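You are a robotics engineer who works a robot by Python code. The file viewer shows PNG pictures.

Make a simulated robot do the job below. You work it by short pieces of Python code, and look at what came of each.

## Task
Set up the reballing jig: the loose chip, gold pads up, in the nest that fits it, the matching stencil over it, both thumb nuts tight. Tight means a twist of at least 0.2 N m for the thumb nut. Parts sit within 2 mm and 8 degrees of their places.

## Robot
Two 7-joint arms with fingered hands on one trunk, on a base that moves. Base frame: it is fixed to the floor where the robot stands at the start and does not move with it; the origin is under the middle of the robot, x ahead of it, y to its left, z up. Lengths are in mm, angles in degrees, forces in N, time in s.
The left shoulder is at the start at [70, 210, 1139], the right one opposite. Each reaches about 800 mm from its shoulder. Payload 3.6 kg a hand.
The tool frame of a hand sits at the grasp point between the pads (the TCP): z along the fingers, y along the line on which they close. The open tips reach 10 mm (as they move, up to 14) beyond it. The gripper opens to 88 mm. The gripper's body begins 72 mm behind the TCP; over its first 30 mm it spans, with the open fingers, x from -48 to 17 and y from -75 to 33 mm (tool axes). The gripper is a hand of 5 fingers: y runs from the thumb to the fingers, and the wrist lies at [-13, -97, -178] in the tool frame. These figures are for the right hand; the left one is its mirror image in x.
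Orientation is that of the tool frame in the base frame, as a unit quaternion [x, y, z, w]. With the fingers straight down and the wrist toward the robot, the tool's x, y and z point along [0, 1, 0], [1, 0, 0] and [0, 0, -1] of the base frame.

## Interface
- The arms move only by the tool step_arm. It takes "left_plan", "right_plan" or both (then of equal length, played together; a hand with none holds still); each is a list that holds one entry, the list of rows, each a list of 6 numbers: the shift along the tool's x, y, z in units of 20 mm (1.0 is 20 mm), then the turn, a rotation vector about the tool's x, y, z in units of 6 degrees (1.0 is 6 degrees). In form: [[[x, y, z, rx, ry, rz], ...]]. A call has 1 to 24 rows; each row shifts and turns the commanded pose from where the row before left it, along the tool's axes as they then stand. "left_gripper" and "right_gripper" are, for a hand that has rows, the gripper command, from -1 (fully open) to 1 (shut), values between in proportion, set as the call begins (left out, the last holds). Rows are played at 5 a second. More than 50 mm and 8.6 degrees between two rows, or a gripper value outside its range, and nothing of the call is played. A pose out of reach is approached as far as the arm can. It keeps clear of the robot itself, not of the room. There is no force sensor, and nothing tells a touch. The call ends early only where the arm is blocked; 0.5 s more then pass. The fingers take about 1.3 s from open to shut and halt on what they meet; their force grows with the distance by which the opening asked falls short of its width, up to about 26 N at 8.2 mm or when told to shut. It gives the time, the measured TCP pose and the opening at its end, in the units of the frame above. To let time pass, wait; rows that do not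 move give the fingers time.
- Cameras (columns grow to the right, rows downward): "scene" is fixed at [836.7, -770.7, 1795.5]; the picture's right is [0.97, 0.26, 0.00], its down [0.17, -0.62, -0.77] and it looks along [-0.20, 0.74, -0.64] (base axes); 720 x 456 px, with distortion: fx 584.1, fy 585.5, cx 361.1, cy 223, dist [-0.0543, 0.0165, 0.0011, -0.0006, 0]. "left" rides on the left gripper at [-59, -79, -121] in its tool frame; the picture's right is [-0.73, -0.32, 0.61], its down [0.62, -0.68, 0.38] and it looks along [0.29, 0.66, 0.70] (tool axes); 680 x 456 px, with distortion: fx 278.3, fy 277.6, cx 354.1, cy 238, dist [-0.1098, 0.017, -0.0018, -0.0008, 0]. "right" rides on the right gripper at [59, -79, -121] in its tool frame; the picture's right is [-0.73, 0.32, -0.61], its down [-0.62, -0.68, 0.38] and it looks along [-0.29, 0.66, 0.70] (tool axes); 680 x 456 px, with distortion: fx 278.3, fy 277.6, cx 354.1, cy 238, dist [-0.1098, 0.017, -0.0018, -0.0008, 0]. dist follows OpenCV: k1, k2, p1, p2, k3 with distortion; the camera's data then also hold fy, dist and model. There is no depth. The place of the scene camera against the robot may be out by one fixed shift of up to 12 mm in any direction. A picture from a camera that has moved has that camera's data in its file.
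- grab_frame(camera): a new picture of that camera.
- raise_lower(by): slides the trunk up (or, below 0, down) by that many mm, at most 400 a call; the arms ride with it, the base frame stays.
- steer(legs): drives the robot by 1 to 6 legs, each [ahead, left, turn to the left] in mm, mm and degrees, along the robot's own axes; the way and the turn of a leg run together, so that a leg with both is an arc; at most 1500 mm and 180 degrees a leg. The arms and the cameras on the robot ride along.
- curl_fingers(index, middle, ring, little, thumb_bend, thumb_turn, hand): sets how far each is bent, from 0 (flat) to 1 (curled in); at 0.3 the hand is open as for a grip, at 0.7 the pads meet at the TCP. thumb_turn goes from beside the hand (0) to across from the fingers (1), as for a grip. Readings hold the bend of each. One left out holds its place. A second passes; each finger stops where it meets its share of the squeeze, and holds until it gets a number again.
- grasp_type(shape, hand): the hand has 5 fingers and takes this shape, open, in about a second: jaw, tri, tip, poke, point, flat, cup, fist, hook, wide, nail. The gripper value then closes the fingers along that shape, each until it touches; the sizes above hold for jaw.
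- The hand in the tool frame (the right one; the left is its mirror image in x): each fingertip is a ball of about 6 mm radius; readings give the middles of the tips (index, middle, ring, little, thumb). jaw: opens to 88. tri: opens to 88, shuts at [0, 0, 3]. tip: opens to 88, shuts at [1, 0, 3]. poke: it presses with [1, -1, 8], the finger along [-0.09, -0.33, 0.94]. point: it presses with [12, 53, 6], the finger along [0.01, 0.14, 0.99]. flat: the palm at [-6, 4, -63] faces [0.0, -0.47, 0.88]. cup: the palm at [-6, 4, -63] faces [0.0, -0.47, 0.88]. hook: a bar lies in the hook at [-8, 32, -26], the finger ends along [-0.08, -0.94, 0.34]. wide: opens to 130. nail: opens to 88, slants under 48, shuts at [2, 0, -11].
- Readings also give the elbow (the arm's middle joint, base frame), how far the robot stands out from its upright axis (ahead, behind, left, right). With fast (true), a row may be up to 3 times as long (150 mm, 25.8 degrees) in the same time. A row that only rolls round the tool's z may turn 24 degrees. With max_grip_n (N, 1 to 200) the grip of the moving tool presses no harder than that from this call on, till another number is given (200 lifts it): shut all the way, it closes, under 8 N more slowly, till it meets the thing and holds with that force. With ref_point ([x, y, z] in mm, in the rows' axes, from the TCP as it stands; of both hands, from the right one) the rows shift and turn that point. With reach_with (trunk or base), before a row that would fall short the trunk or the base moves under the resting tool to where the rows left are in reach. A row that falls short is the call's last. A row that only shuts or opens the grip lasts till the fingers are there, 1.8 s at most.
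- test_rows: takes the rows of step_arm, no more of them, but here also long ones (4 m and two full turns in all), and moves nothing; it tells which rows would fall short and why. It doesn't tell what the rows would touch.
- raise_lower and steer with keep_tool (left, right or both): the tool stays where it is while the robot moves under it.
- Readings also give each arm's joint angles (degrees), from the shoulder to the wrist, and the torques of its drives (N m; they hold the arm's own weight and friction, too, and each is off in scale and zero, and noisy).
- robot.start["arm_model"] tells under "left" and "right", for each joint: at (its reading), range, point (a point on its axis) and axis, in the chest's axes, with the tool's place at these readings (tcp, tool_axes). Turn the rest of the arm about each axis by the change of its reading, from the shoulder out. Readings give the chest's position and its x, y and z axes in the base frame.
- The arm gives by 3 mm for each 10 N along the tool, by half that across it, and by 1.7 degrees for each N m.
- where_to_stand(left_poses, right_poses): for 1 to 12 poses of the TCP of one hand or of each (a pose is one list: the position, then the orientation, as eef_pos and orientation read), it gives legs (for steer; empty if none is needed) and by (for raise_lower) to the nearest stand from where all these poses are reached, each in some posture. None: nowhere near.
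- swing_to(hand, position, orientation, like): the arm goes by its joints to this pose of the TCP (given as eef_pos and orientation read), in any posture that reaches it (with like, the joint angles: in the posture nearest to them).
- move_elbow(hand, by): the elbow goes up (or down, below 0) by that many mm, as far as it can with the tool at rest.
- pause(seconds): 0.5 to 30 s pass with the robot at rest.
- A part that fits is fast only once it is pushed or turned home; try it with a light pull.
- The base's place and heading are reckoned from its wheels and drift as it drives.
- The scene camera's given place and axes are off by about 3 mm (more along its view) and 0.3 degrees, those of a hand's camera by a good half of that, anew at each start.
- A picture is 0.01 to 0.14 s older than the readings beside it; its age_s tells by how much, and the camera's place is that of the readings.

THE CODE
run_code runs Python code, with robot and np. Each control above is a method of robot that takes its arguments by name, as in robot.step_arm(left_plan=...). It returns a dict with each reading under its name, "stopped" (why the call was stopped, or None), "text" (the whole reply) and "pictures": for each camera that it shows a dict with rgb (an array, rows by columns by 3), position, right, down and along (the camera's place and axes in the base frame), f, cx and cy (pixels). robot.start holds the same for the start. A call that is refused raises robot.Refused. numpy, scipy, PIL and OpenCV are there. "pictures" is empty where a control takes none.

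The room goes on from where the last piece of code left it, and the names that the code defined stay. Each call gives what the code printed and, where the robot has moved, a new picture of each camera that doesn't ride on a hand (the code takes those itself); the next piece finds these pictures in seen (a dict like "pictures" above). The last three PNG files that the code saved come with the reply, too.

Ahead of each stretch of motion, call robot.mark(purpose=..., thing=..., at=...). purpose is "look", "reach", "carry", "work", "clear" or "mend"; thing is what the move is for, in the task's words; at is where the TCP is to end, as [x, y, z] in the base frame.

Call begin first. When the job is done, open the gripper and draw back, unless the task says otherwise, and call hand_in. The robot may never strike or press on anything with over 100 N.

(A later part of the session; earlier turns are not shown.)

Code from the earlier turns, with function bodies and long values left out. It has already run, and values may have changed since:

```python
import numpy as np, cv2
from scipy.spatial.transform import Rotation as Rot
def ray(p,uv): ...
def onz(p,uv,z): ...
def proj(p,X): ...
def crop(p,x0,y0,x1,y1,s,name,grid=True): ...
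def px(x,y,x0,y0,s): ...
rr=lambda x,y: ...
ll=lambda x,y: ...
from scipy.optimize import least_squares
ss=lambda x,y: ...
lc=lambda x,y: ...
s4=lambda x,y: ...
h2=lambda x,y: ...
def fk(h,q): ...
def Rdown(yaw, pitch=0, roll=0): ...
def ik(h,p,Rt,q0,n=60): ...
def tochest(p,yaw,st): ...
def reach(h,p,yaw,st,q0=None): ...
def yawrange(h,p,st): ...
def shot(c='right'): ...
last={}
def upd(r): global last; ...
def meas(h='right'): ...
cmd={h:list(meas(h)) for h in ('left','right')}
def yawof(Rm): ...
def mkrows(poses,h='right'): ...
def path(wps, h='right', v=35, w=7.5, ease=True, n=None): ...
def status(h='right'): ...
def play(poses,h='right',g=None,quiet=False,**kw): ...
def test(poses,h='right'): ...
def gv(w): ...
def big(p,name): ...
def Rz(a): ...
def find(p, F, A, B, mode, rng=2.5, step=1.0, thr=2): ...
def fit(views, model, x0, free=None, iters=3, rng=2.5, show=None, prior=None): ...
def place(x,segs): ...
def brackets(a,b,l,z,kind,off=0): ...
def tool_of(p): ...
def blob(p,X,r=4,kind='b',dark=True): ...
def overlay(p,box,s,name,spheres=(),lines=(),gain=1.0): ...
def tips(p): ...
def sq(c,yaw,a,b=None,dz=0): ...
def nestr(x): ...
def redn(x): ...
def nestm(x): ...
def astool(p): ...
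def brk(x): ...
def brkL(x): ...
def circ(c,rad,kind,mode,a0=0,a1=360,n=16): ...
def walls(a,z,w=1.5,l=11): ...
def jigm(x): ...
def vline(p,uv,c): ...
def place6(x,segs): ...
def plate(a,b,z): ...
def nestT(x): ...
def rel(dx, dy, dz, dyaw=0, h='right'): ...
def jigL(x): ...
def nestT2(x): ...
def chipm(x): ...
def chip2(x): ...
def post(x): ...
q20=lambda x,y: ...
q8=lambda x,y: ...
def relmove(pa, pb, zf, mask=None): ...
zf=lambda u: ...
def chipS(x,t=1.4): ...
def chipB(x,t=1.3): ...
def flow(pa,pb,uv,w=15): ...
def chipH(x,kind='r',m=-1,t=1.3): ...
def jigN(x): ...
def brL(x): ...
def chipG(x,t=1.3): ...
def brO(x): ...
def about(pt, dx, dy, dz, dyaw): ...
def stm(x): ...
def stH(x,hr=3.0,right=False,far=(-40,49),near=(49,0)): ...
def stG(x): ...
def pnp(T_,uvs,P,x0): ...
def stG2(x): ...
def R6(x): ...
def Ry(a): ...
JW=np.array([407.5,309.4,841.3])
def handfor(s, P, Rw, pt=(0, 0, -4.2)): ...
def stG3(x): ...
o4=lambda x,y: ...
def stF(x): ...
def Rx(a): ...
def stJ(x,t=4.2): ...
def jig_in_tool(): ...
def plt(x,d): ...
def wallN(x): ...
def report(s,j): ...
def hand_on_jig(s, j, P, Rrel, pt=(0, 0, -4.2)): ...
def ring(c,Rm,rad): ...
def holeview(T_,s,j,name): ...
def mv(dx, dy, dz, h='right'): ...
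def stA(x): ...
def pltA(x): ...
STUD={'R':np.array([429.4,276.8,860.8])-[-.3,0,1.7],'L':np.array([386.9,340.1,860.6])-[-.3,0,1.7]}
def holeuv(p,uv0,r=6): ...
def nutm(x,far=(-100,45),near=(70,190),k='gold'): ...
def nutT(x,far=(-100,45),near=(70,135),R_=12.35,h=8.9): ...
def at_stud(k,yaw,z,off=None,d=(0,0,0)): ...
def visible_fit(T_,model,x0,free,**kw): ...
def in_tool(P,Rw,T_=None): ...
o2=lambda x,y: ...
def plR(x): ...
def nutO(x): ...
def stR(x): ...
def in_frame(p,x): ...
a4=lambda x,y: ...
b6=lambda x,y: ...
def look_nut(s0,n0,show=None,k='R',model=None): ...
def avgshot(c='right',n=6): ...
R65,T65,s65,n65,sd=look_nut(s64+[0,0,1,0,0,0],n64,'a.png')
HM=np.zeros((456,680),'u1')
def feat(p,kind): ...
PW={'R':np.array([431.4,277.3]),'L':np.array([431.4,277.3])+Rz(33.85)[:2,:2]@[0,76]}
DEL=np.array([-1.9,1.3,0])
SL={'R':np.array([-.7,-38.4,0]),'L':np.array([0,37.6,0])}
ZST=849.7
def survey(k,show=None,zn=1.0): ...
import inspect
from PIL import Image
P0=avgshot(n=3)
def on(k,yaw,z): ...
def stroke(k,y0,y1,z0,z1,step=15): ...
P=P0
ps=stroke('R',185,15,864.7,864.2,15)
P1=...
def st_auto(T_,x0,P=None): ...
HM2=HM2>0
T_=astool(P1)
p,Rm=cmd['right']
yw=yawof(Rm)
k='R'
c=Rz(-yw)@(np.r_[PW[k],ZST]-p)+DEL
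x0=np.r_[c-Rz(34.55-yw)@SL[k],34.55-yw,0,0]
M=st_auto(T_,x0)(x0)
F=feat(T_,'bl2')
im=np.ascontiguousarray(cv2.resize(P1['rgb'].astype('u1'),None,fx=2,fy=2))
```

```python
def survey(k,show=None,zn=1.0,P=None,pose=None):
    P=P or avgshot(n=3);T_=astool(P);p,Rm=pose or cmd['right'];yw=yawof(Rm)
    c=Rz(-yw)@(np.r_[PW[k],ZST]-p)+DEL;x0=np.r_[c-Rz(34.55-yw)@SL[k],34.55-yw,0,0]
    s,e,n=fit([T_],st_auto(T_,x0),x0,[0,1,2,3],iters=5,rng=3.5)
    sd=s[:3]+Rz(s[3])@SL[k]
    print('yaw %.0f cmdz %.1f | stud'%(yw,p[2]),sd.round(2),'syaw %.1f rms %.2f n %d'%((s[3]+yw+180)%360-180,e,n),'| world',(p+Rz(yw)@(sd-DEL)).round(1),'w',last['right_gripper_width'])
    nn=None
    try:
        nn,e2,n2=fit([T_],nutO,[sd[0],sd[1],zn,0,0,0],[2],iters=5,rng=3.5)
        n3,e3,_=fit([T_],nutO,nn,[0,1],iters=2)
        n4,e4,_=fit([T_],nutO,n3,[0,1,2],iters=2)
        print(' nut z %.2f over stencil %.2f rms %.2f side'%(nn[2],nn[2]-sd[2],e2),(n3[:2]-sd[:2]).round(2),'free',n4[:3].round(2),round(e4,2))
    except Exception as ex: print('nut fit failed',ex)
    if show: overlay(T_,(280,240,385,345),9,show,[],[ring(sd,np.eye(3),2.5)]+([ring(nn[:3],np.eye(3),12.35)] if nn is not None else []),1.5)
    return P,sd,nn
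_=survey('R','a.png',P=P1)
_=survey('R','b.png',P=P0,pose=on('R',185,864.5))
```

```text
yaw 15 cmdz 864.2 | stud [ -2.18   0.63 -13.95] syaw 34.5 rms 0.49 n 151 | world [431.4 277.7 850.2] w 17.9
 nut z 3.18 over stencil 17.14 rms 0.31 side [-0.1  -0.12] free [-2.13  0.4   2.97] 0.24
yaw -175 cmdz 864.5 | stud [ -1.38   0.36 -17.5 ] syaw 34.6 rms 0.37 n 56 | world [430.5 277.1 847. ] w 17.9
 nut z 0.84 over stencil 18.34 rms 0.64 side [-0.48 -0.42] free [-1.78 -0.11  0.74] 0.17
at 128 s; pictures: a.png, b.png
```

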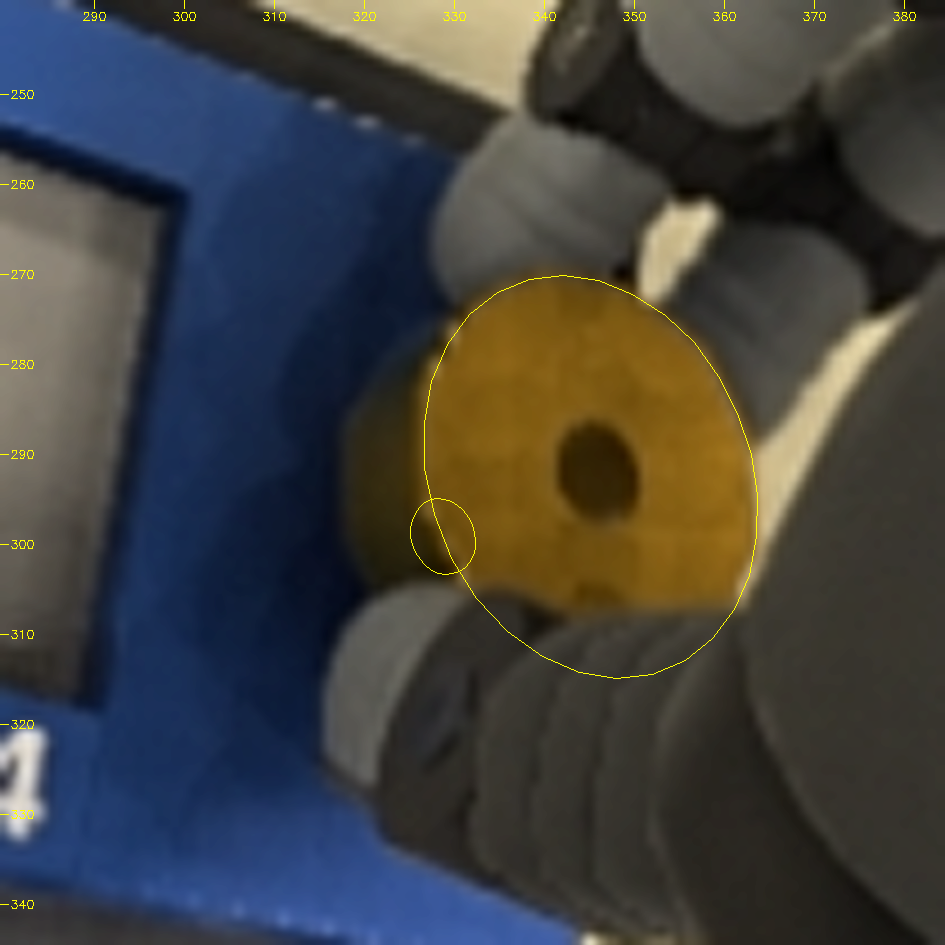

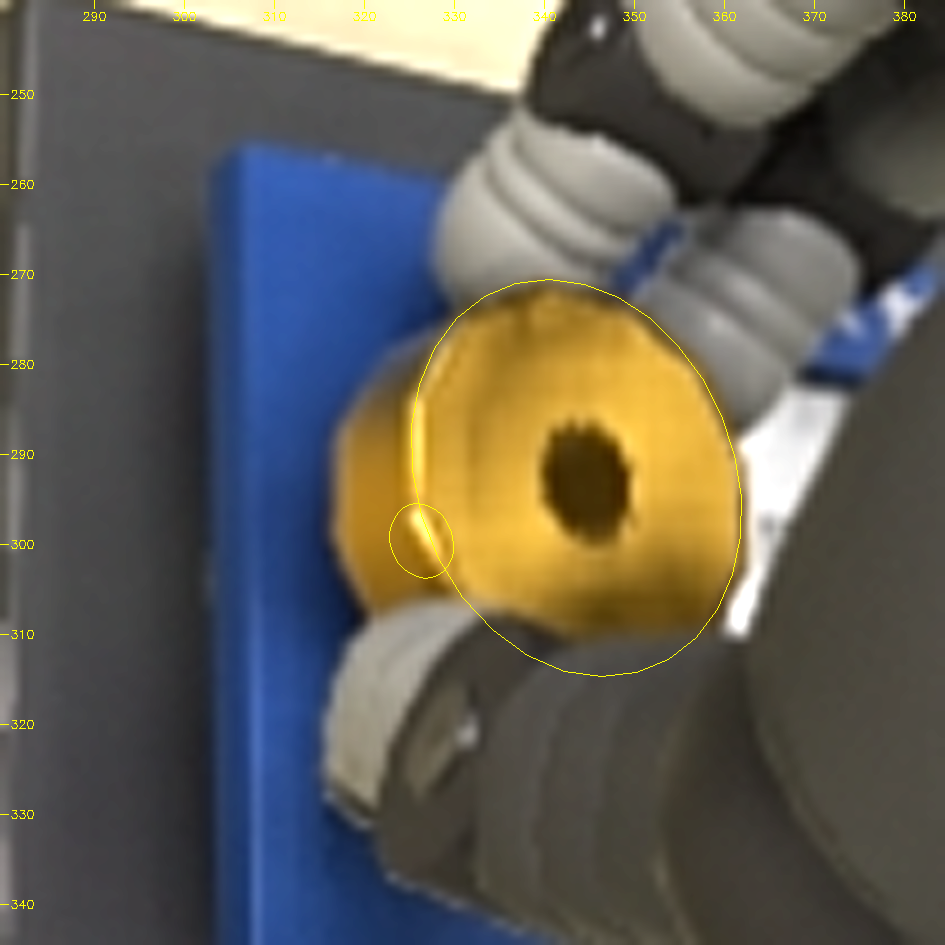

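```python
def windback(k,y0,y1,z1,w=36,step=21):
    z0=cmd['right'][0][2]
    return play([tuple(cmd['right'])]+stroke(k,y0,y1,z0,z1,step),g=gv(w))
def turn(k,y0,y1,z1,f=10,step=18):
    z0=cmd['right'][0][2]
    return play([tuple(cmd['right'])]+stroke(k,y0,y1,z0,z1,step),g=1,max_grip_n=f)
test(stroke('R',15,195,864.2,865.3,21))
r=windback('R',15,195,865.3)
print(last['right_joint angles'],last['right_elbow'])
P2,sd,nn=survey('R','a.png')
print(look_nut(s65+np.array([-6,-2.5,0,-10,0,0]),n65)[2:])
test(stroke('R',195,-5,865.3,864.5,18))
```

```text
every row is in reach
right fingertips at the last pose, as now bent (base frame): [[419.0, 264.0, 864.0], [414.0, 280.0, 864.0], [429.0, 297.0, 922.0], [428.0, 307.0, 926.0], [447.0, 279.0, 865.0]]
t 132.3 stop None pos [430.8 276.  867.9] cmd [431.3 276.1 865.3] yaw -164.9 roterr [-0.16 -0.02  0.11] w 35.7 tips [7.5, 23.2, 3.3] [0.2, -25.3, 2.8]
[96.2, 0.2, -132.5, 71.6, -21.2, 56.4, 71.4] [594.0, 82.0, 1211.5]
yaw -165 cmdz 865.3 | stud [ -2.31   0.67 -15.46] syaw 34.7 rms 0.50 n 75 | world [431.5 276.8 849.8] w 35.7
 nut z 2.03 over stencil 17.49 rms 0.40 side [-0.24 -0.24] free [-2.02  0.14  1.31] 0.23
stencil [   9.47  -36.11  -14.99 -160.3 ] 0.22 stud top [-2.82  0.27 -5.19] nut [-1.36 -0.25  0.4 ] 0.26 tq [14.1, 0.11, 5.38, -1.45, 0.21, 0.29, 0.06]
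(array([   9.47,  -36.11,  -14.99, -160.3 ,    0.  ,    0.  ]), array([-1.36, -0.25,  0.4 ,  0.  ,  0.  ,  0.  ]), array([-2.82,  0.27, -5.19]))
every row is in reach
right fingertips at the last pose, as now bent (base frame): [[455.0, 283.0, 862.0], [455.0, 269.0, 863.0], [424.0, 258.0, 912.0], [422.0, 249.0, 918.0], [407.0, 280.0, 863.0]]
at 132 s; pictures: scene, a.png
```

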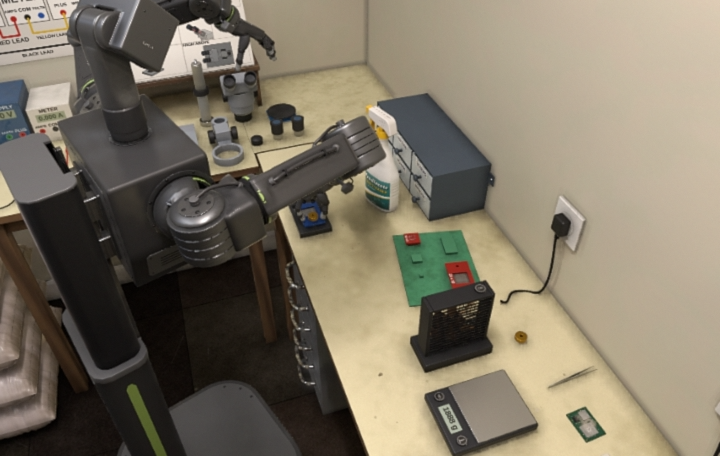

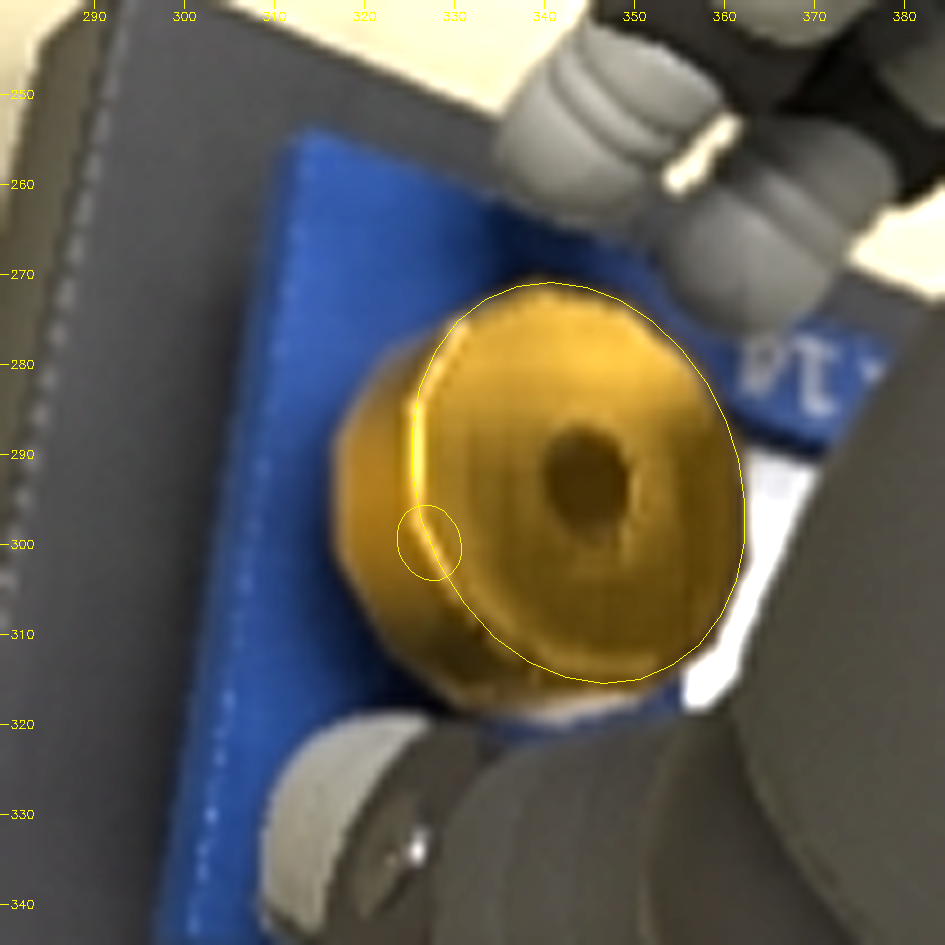

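```python
r=turn('R',195,-5,863.8,10,18)
print(last['right_joint angles'],last['right_joint torques'])
P3,sd,nn=survey('R','a.png',zn=2)
```

```text
t 136.6 stop None pos [431.  276.  866.2] cmd [431.9 278.4 863.8] yaw -4.8 roterr [-0.17 -0.15  0.22] w 18.2 tips [6.6, 12.9, 3.2] [0.6, -18.5, 1.5]
[100.9, -18.3, -130.8, 85.2, 90.8, -81.7, 158.0] [13.2, 1.59, 4.32, -2.85, -0.87, -0.4, 0.13]
yaw -5 cmdz 863.8 | stud [ -3.28   0.82 -12.53] syaw 33.7 rms 0.57 n 147 | world [430.5 278.  851.3] w 18.2
 nut z 2.86 over stencil 15.38 rms 0.46 side [0.04 0.03] free [-1.79  0.14  0.88] 0.4
at 137 s; pictures: scene, a.png
```

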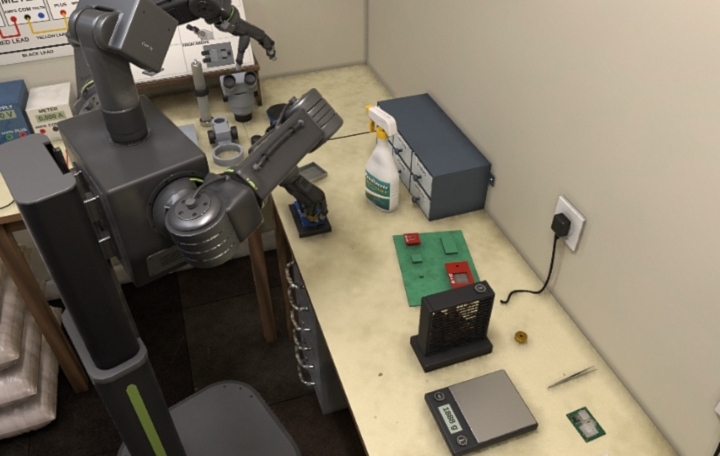

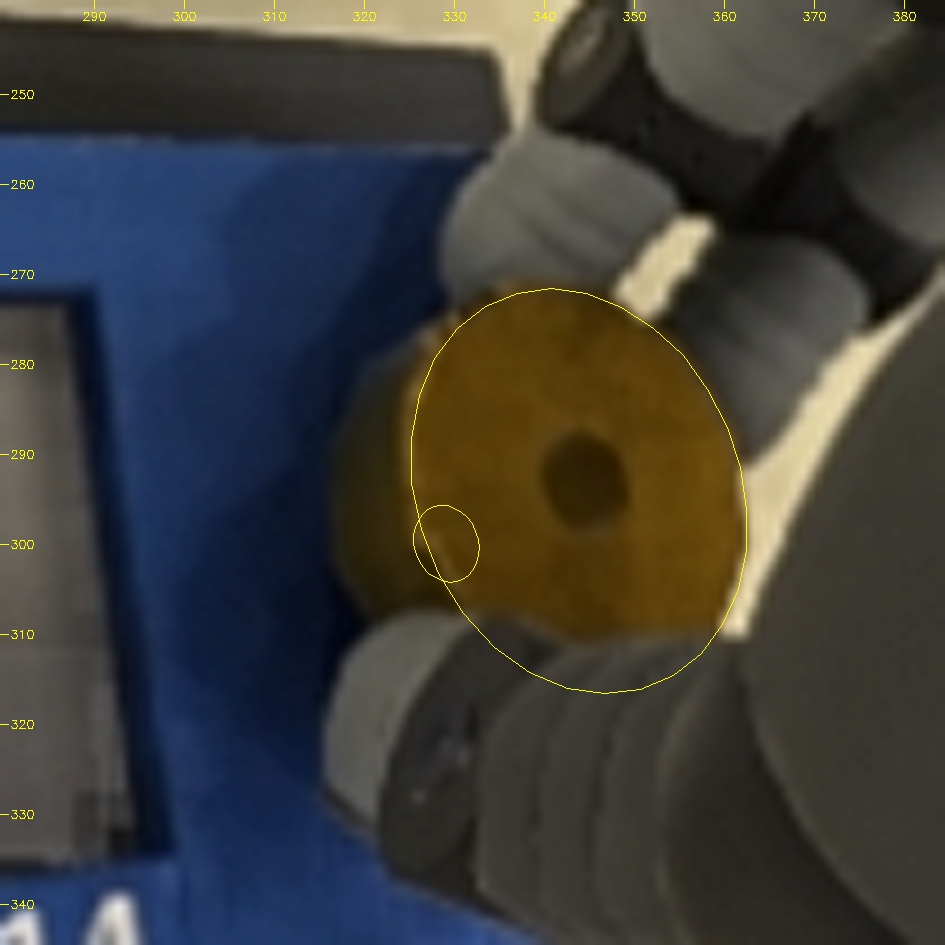

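```python
r=windback('R',-5,195,863.4)
print(last['right_joint angles'],last['right_elbow'])
P4,sd,nn=survey('R','a.png')
Image.fromarray(np.hstack([cv2.resize(P['rgb'][240:345,280:385].astype('u1'),None,fx=7,fy=7,interpolation=cv2.INTER_CUBIC) for P in (P2,P4)])).save('b.png')
```

```text
t 140.8 stop None pos [431.9 274.4 867.3] cmd [431.3 276.1 863.4] yaw -164.7 roterr [ 0.02 -0.16  0.27] w 36.0 tips [7.0, 24.0, 3.3] [-0.7, -24.8, 1.3]
[96.4, 0.5, -132.4, 72.1, -21.6, 56.1, 71.5] [593.4, 81.4, 1213.3]
yaw -165 cmdz 863.4 | stud [ -0.21   0.22 -15.38] syaw 33.4 rms 0.35 n 68 | world [429.4 276.7 848. ] w 36.0
 nut z 1.75 over stencil 17.13 rms 0.62 side [-0.5  -0.38] free [-0.44 -0.3   1.41] 0.2
at 141 s; pictures: scene, a.png, b.png
```

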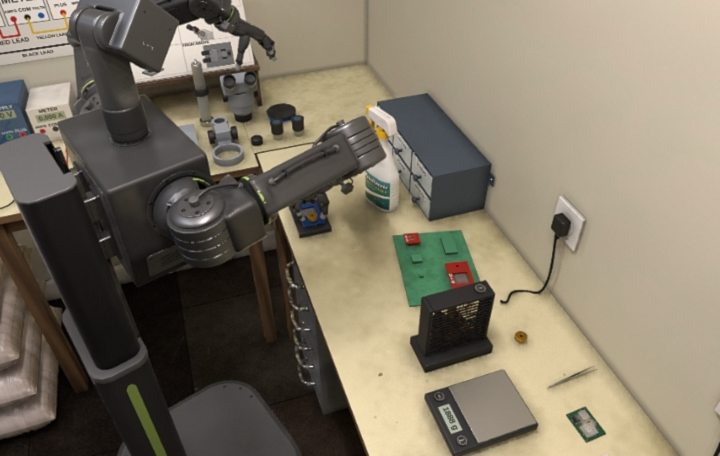

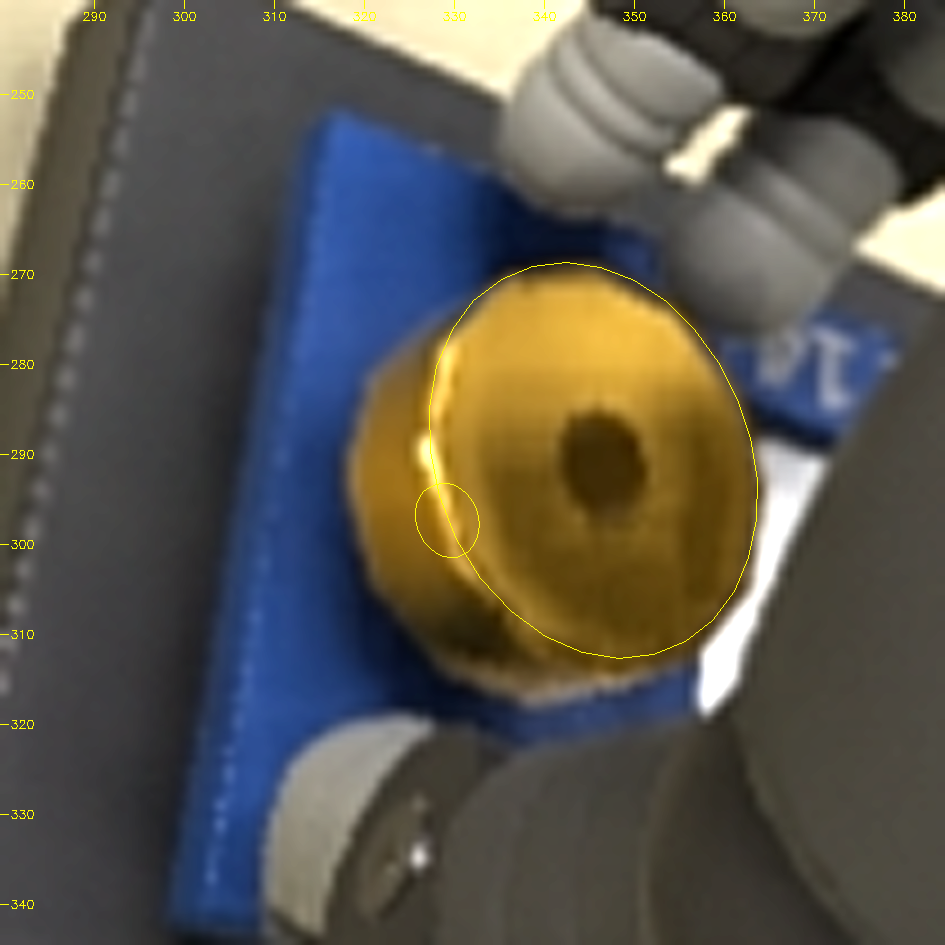

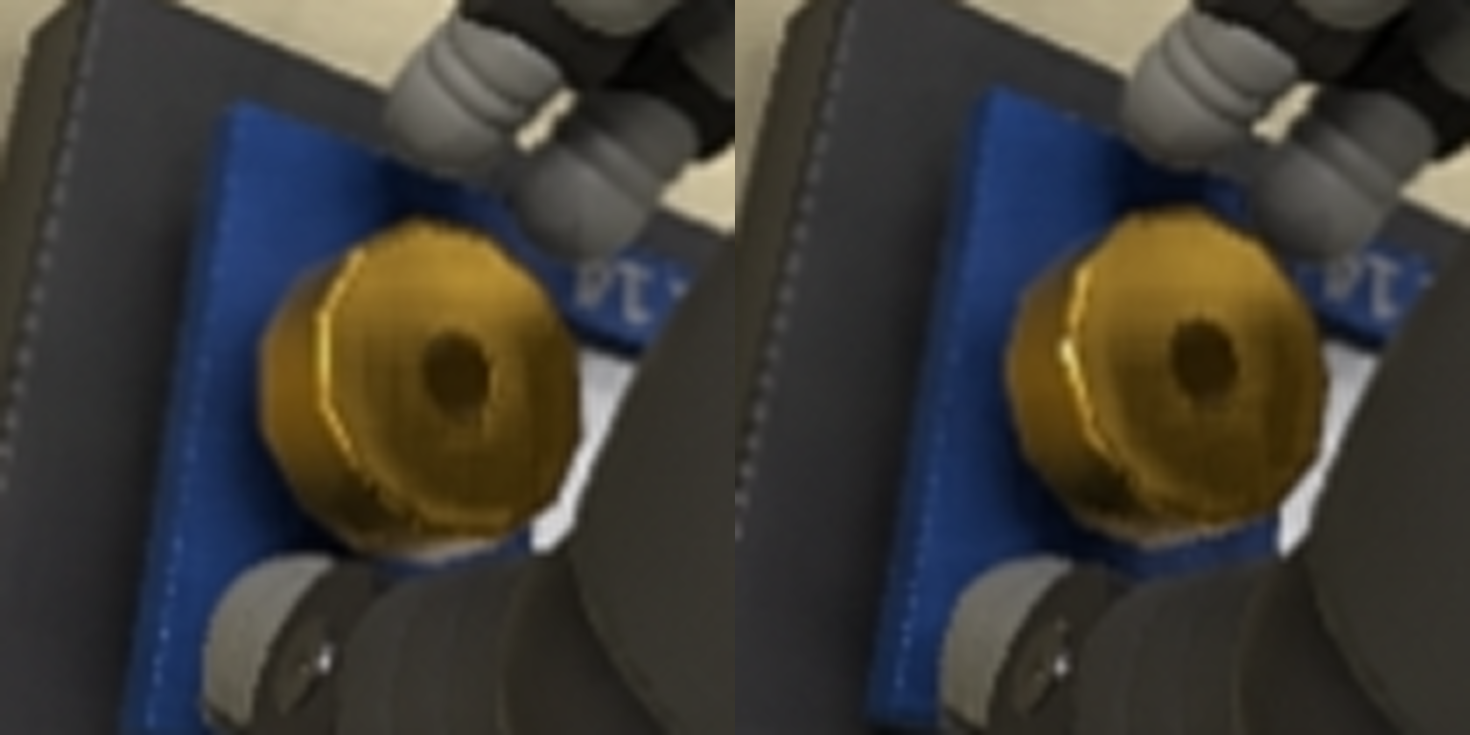

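```python
def up(P,box,s): 
    x0,y0,x1,y1=box;return cv2.resize(np.clip(P['rgb'][y0:y1,x0:x1].astype(float),0,255).astype('u1'),None,fx=s,fy=s,interpolation=cv2.INTER_CUBIC)
Image.fromarray(np.vstack([up(P,(80,150,400,400),3) for P in (P1,P3)])).save('a.png')
Image.fromarray(np.vstack([up(P,(200,180,500,420),3) for P in (P2,P4)])).save('b.png')
print(JW, STUD)
for P in (P0,P1,P2,P3,P4): print(P['position'], astool(P)['position'])
```

```text
[407.5 309.4 841.3] {'R': array([429.7, 276.8, 859.1]), 'L': array([387.2, 340.1, 858.9])}
[514.4 224.6 989.2] [-79.  59. 121.]
[339.2 313.6 988.1] [-79.  59. 121.]
[522.6 239.6 990.1] [-79.  59. 121.]
[358.  342.4 988.3] [-79.  59. 121.]
[522.9 239.6 988.6] [-79.  59. 121.]
at 141 s; pictures: a.png, b.png
```

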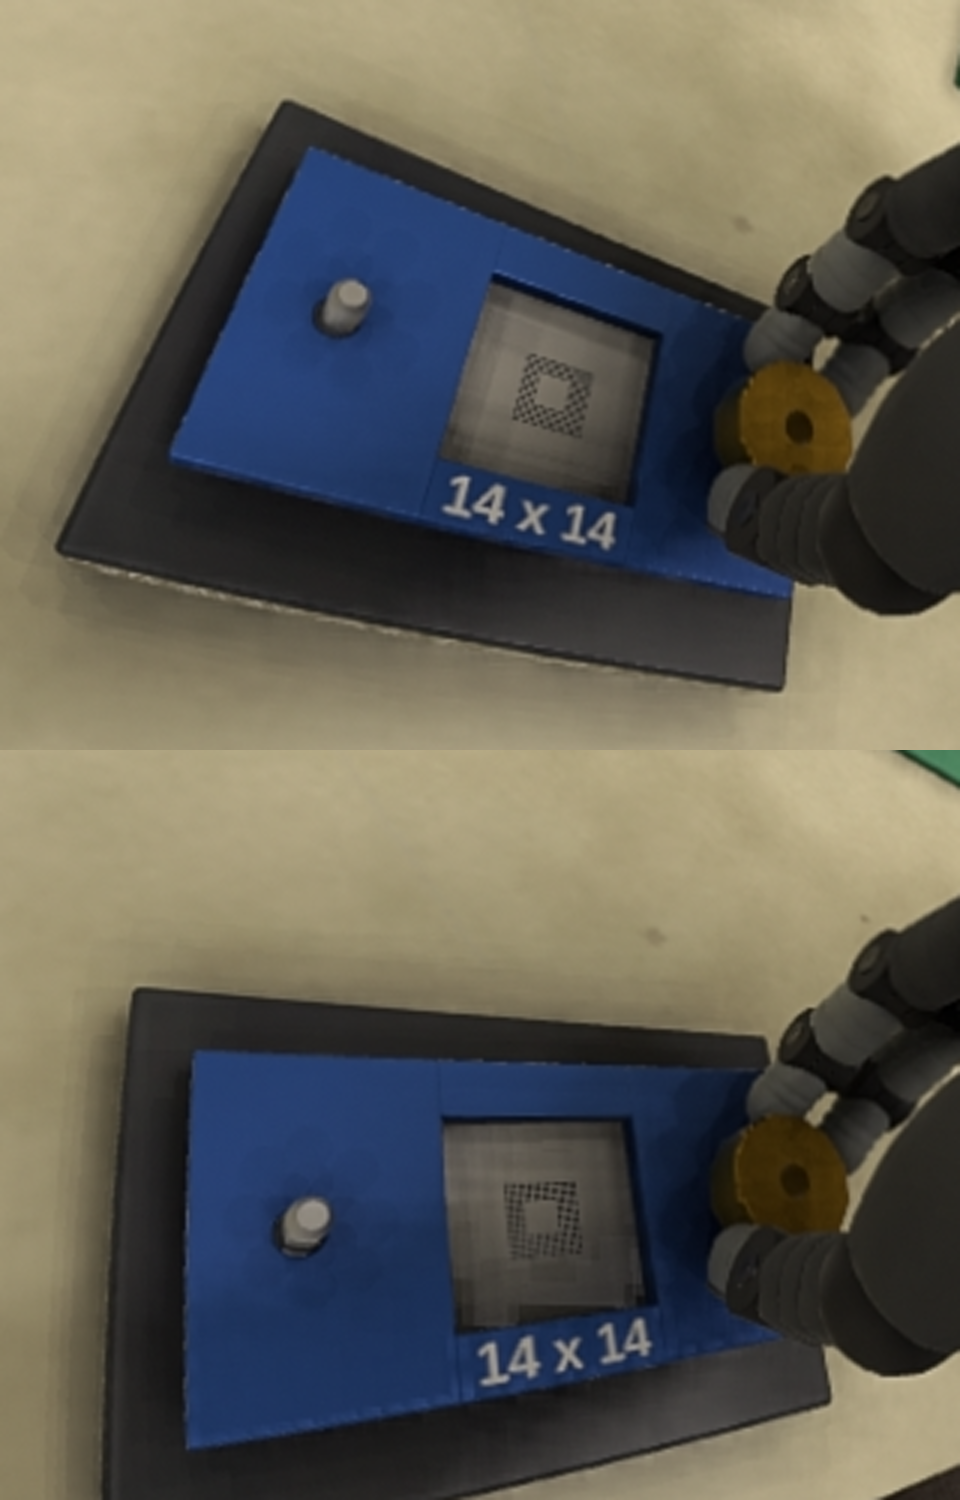

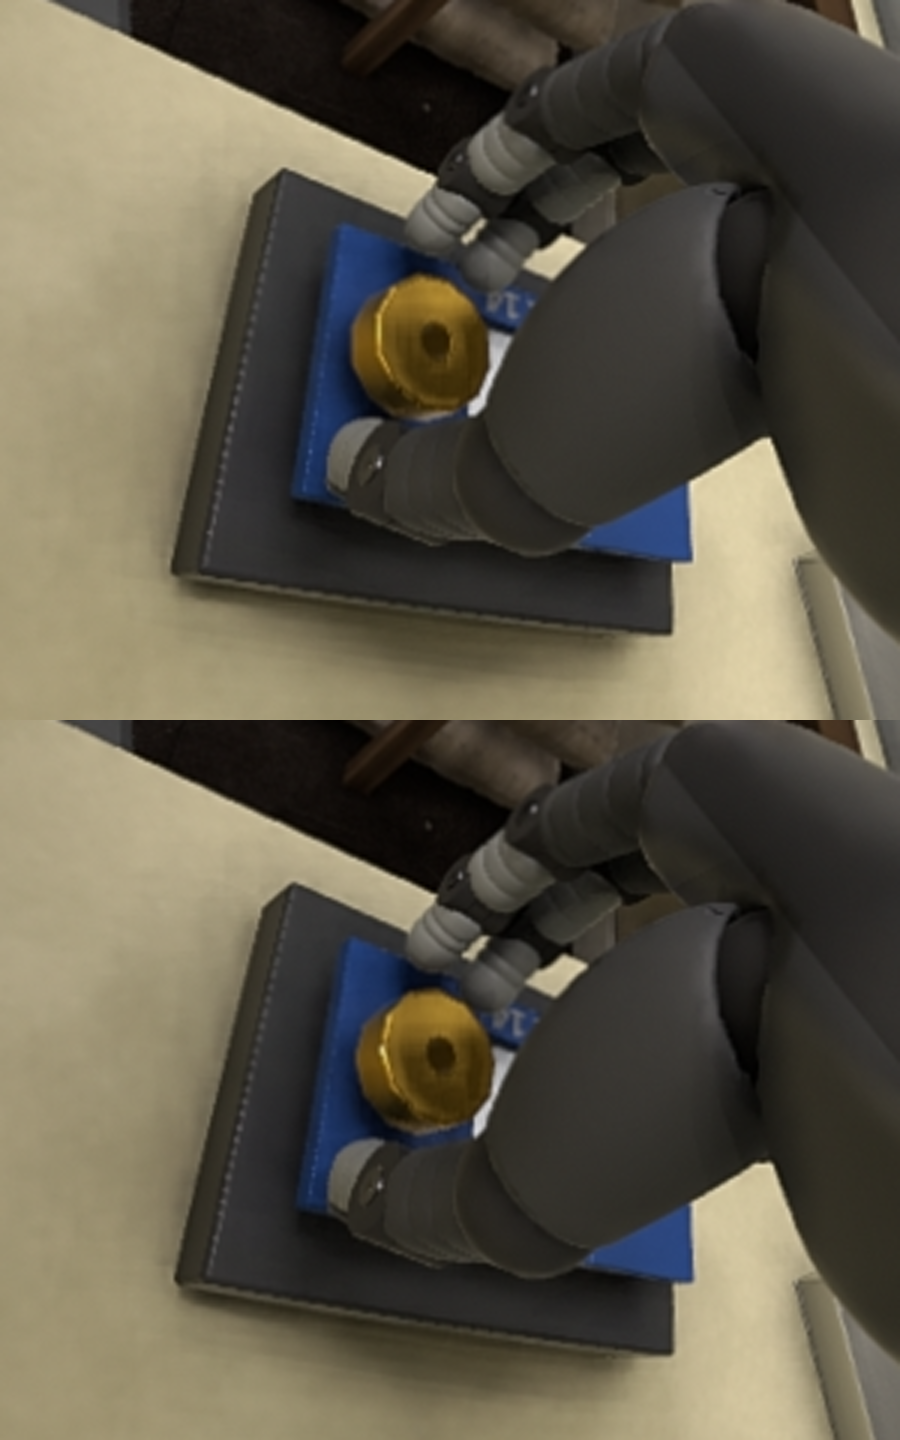

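```python
poses={0:on('R',185,864.5),1:on('R',15,864.2),2:on('R',195,865.3),3:on('R',-5,863.8),4:on('R',195,863.4)}
PP={0:P0,1:P1,2:P2,3:P3,4:P4}
def asw(P,pose):
    T_=dict(astool(P));p,Rm=pose;Q=Rz(yawof(Rm))
    T_['position']=p+Q@(T_['position']-DEL)
    for k in ('right','down','along'): T_[k]=Q@T_[k]
    return T_
W={i:asw(PP[i],poses[i]) for i in PP}
# base corners
for uv in [(80+287/3,150+101/3),(80+58/3,150+548/3),(80+783/3,150+688/3)]: print('P1',[onz(W[1],uv,z).round(1) for z in (832,836)])
for uv in [(200+283/3,180+169/3),(200+204/3,180+570/3),(200+671/3,180+633/3)]: print('P2',[onz(W[2],uv,z).round(1) for z in (832,836)])
for i,uv0 in ((0,(344.5,293)),(1,(346,292)),(2,(344.5,293.3)),(3,(344.5,293)),(4,(346.5,291))):
    uv,r_=holeuv(PP[i],uv0);print(i,uv.round(2),round(r_,2))
```

```text
P1 [array([413.1, 383.7, 832. ]), array([411.2, 381.9, 836. ])]
P1 [array([342.9, 337.6, 832. ]), array([342.9, 337. , 836. ])]
P1 [array([412.1, 233.3, 832. ]), array([410.3, 235.4, 836. ])]
P2 [array([407.5, 235.2, 832. ]), array([410.4, 235.4, 836. ])]
P2 [array([477.4, 282.8, 832. ]), array([478.5, 281.7, 836. ])]
P2 [array([408.2, 387.2, 832. ]), array([411.1, 383.4, 836. ])]
0 [344.68 293.17] 5.42
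1 [345.95 292.13] 5.02
2 [344.46 293.63] 5.37
3 [344.53 293.14] 4.97
4 [346.42 291.62] 5.16
at 141 s; pictures: none, as the robot has not moved
```

```python
def u8(P): return dict(rgb=np.clip(P['rgb'],0,255).astype('u1'))
pts={'b1':((200+283/3,180+169/3),835.5),'b2':((200+175/3,180+572/3),821),'b3':((200+671/3,180+633/3),835.5),'s1':((200+339/3,180+225/3),849.7),'s2':((200+293/3,180+495/3),846),'s3':((200+691/3,180+560/3),849.7),'tray':((200+798/3,180+563/3),835)}
for n_,(uv,z) in pts.items():
    d=flow(u8(P2),u8(P4),[uv],11)[0];a=onz(W[2],uv,z);b=onz(W[4],np.array(uv)+d,z);print(n_,d.round(2),a.round(1),(b-a).round(2))
for i,uv in ((2,(344.46,293.63)),(4,(346.42,291.62))): print(i,[onz(W[i],uv,z).round(2) for z in (867,866,865)])
# bench edge & far points
for uv in [(100,120),(300,160),(420,60),(560,100)]: print(uv,flow(u8(P2),u8(P4),[uv],21)[0].round(2))
Image.fromarray(np.vstack([u8(P2)['rgb'],u8(P4)['rgb']])).save('a.png')
```

```text
b1 [ 3.05 -2.14] [410.1 235.4 835.5] [-1.62  0.16  0.  ]
b2 [ 1.15 -3.02] [478.4 281.8 821. ] [-1.07 -1.15  0.  ]
b3 [0.5  0.25] [410.7 383.9 835.5] [ 1.19 -1.26  0.  ]
s1 [ 3.29 -1.61] [418.6 251.7 849.7] [-1.26  0.45  0.  ]
s2 [ 1.82 -3.47] [461.6 282.1 846. ] [-1.22 -1.04  0.  ]
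s3 [0.63 0.4 ] [402.6 367.8 849.7] [ 1.43 -1.09  0.  ]
tray [-0.18  0.18] [357.8 421.7 835. ] [ 2.38 -2.43  0.  ]
2 [array([431.78, 277.3 , 867.  ]), array([431.04, 277.61, 866.  ]), array([430.29, 277.92, 865.  ])]
4 [array([431.34, 276.84, 867.  ]), array([430.57, 277.15, 866.  ]), array([429.81, 277.46, 865.  ])]
(100, 120) [ 0.86 -1.74]
(300, 160) [ 0.79 -1.16]
(420, 60) [-25.   -26.98]
(560, 100) [1.79 0.49]
at 141 s; pictures: a.png
```

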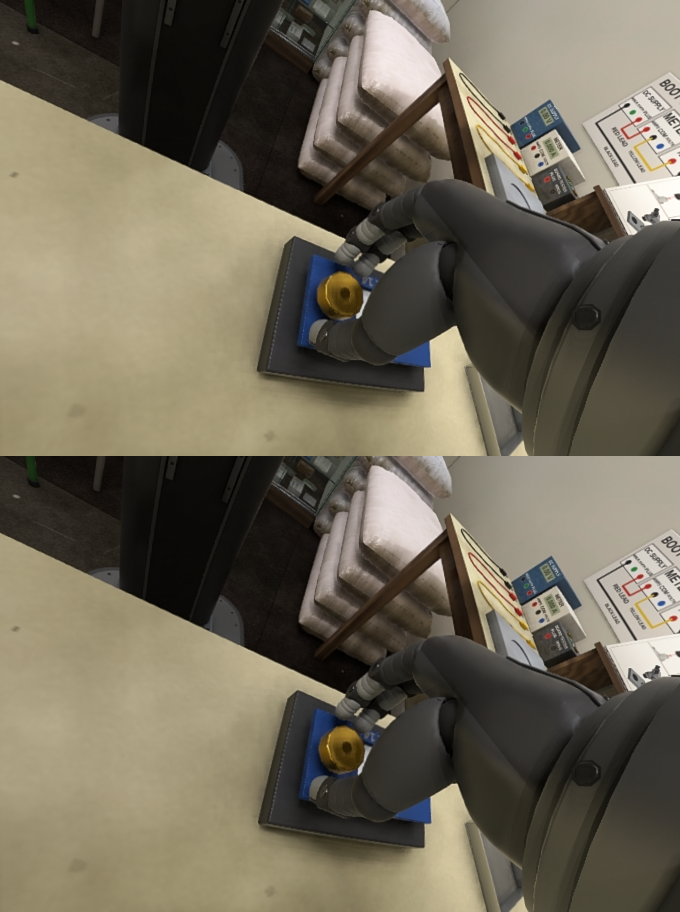

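```python
def movecam(T_,x):
    Q=Rot.from_rotvec(np.radians(x[3:6])).as_matrix();o=dict(T_);c=np.array([431.4,277.3,865.])
    o['position']=c+Q@(T_['position']-c)+x[:3]
    for k in ('right','down','along'): o[k]=Q@T_[k]
    return o
def solve(T_,X,U,pr=(3,3,3,.5,.5,3)):
    f=lambda x:np.r_[(proj(movecam(T_,x),X)-U).ravel()/.15,x/np.array(pr)]
    o=least_squares(f,np.zeros(6),loss='soft_l1');return o.x,np.sqrt(np.mean(o.fun[:-6]**2))*.15
X=[];U=[]
for n_,(uv,z) in pts.items():
    if n_=='tray': continue
    X.append(onz(W[2],uv,z));U.append(np.array(uv)+flow(u8(P2),u8(P4),[uv],11)[0])
x,e=solve(W[4],np.array(X),np.array(U));print('cam vs jig',x.round(2),e)
Wj=movecam(W[4],x)
for T_,uv in ((W[2],(344.46,293.63)),(Wj,(346.42,291.62))): print([onz(T_,uv,z).round(2) for z in (868,867,866,865)])
st=[((14,175),821),((76,411),821),((269,436),821),((466,368),835),((15,44),0),((303,188),0),((447,62),820),((540,108),950),((600,190),900),((342,216),0),((645,85),1100)]
X=[];U=[]
for uv,z in st:
    d=flow(u8(P2),u8(P4),[uv],15)[0];print(uv,d.round(2))
    if abs(d).max()<5: X.append(onz(W[2],uv,z) if z<900 else ray(W[2],uv)[0]+ray(W[2],uv)[1]/np.linalg.norm(ray(W[2],uv)[1])*900);U.append(np.array(uv)+d)
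x2,e=solve(W[4],np.array(X),np.array(U));print('cam vs room',x2.round(2),e)
```

```text
cam vs jig [ 1.52 -0.01  0.89  0.34  0.13  0.92] 0.25717574950510447
[array([432.53, 276.99, 868.  ]), array([431.78, 277.3 , 867.  ]), array([431.04, 277.61, 866.  ]), array([430.29, 277.92, 865.  ])]
[array([432.96, 276.78, 868.  ]), array([432.18, 277.09, 867.  ]), array([431.41, 277.39, 866.  ]), array([430.64, 277.7 , 865.  ])]
(14, 175) [ 1.35 -1.72]
(76, 411) [-84.56  -6.67]
(269, 436) [-82.79 -43.09]
(466, 368) [-0.12  0.12]
(15, 44) [ 0.79 -2.7 ]
(303, 188) [-0.63 -0.87]
(447, 62) [1.73 0.13]
(540, 108) [1.28 0.3 ]
(600, 190) [0.92 0.72]
(342, 216) [ 0.56 -0.57]
(645, 85) [1.73 0.87]
cam vs room [ 0.3  -0.28  1.61  0.29 -0.15  0.14] 0.310750941621752
at 141 s; pictures: none, as the robot has not moved
```

```python
PW['R']=np.array([430.2,277.2])
def turn(k,y0,y1,z0,z1,f=7,step=15):
    return play([on(k,y0,z0)]+stroke(k,y0,y1,z0,z1,step),g=1,max_grip_n=f)
r=turn('R',195,0,863.4,862.8,7,15)
print(last['right_joint angles'],last['right_joint torques'])
P5,sd,nn=survey('R',zn=2)
r=windback('R',0,195,863.0)
P6,sd,nn=survey('R','a.png')
def nuth(P,ref=None):
    X=[];U=[]
    for n_,(uv,z) in pts.items():
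        if n_=='tray': continue
        X.append(onz(W[2],uv,z));U.append(np.array(uv)+flow(u8(P2),u8(P),[uv],11)[0])
    x,e=solve(W[2],np.array(X),np.array(U),(5,5,5,.4,.4,5));Wj=movecam(W[2],x)
    uv,r_=holeuv(P,proj(Wj,[[431.4,277.45,866]])[0])
    zs=np.arange(858,870,.02);d=[np.linalg.norm(proj(Wj,[[431.4,277.45,z]])[0]-uv) for z in zs];z=zs[np.argmin(d)]
    print('cam vs jig',x.round(2),round(e,2),'hole',uv.round(2),'nut top over stencil %.2f'%(z-849.7),'miss px %.2f'%min(d))
for P in (P2,P4,P6): nuth(P)
```

```text
t 144.6 stop None pos [429.8 279.4 867.8] cmd [430.6 278.3 862.8] yaw -0.2 roterr [ 0.24  0.24 -0.16] w 18.8 tips [7.4, 13.9, 2.6] [-0.3, -15.8, 2.1]
[101.3, -17.6, -130.5, 87.5, 87.7, -80.4, 156.5] [11.76, 0.81, 4.54, -0.37, 0.31, -0.46, 0.0]
yaw 0 cmdz 862.8 | stud [ -1.93  -0.89 -12.36] syaw 34.3 rms 0.52 n 138 | world [430.6 276.1 850.4] w 18.8
 nut z 3.13 over stencil 15.49 rms 0.32 side [0.05 0.03] free [-0.79 -1.46  1.67] 0.25
t 148.7 stop None pos [428.3 275.1 865.4] cmd [430.1 276.  863. ] yaw -165.1 roterr [ 0.    0.   -0.14] w 36.6 tips [7.0, 23.9, 4.0] [-0.9, -24.5, 2.1]
yaw -165 cmdz 863.0 | stud [ -2.09   1.38 -14.35] syaw 33.8 rms 0.31 n 73 | world [430.3 276.  848.7] w 36.6
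 nut z 2.32 over stencil 16.66 rms 0.69 side [-0.53 -0.41] free [-2.51  0.9   2.17] 0.21
cam vs jig [0. 0. 0. 0. 0. 0.] 0.0 hole [344.46 293.63] nut top over stencil 16.80 miss px 0.02
cam vs jig [ 1.53  0.   -0.99  0.33  0.13  0.92] 0.26 hole [346.42 291.62] nut top over stencil 16.28 miss px 0.07
cam vs jig [-0.95  0.63 -2.09  0.29 -0.05  0.49] 0.28 hole [344.35 293.08] nut top over stencil 16.18 miss px 0.13
at 149 s; pictures: scene, a.png
```

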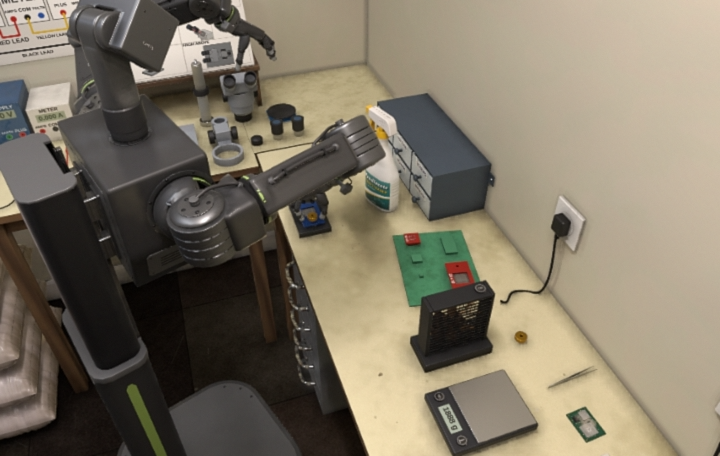

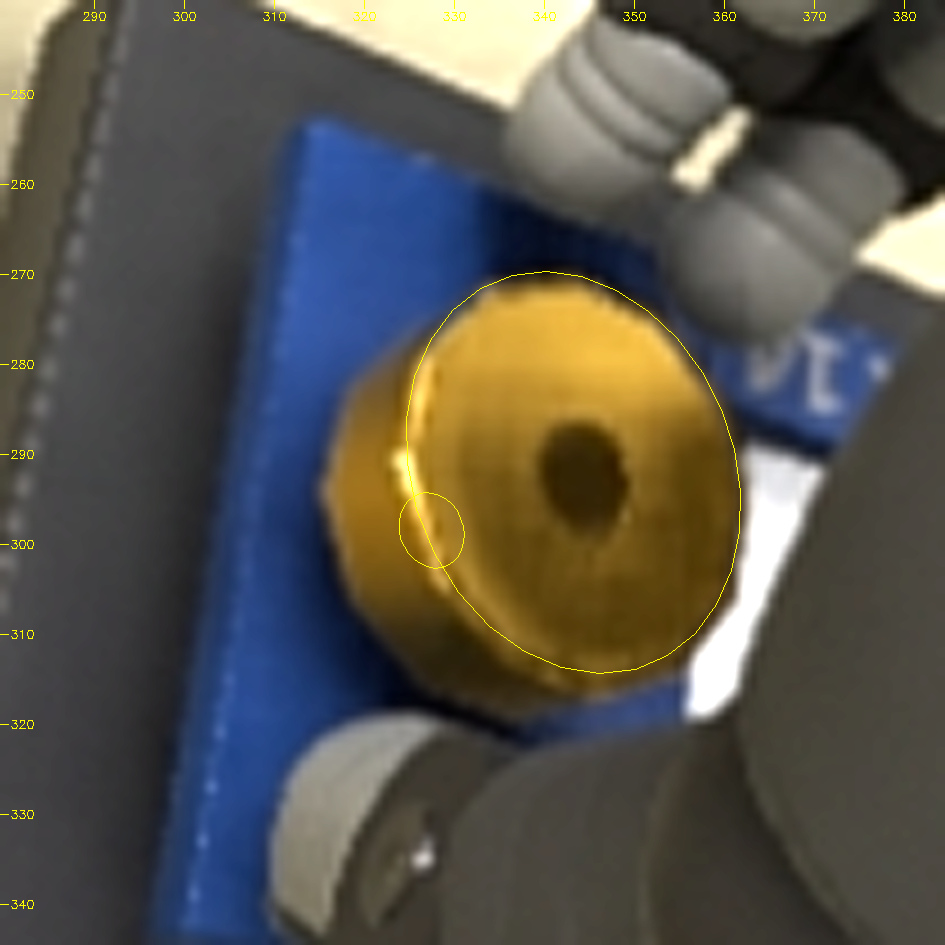

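```python
PP.update({5:P5,6:P6})
def nuttop(P,s=12,R=15):
    T_=astool(P);uv,_=holeuv(P,(345,292.5));c=onz(T_,uv,1.8)
    g=np.arange(-R,R,1/s);XX,YY=np.meshgrid(g,g);X=np.c_[c[0]-YY.ravel(),c[1]-XX.ravel(),np.full(XX.size,c[2])]
    U=proj(T_,X).astype('f4').reshape(len(g),len(g),2)
    return cv2.remap(P['rgb'].astype('f4'),U[...,0],U[...,1],cv2.INTER_CUBIC)
rows=[]
for ids in ((0,2,4,6),(1,3,5,5)):
    a=[];b=[]
    for i in ids:
        I=nuttop(PP[i]);G=I[...,0]+I[...,1];m=np.median(G[100:260,100:260]);a.append(np.clip(I*260/m,0,255).astype('u1'))
        H=G/cv2.GaussianBlur(G,(0,0),14);b.append(np.repeat(np.clip(128+(H-1)*1500,0,255).astype('u1')[...,None],3,2))
    rows+= [np.hstack(a),np.hstack(b)]
Image.fromarray(np.vstack(rows)).save('a.png')
```

```text
at 149 s; pictures: a.png
```

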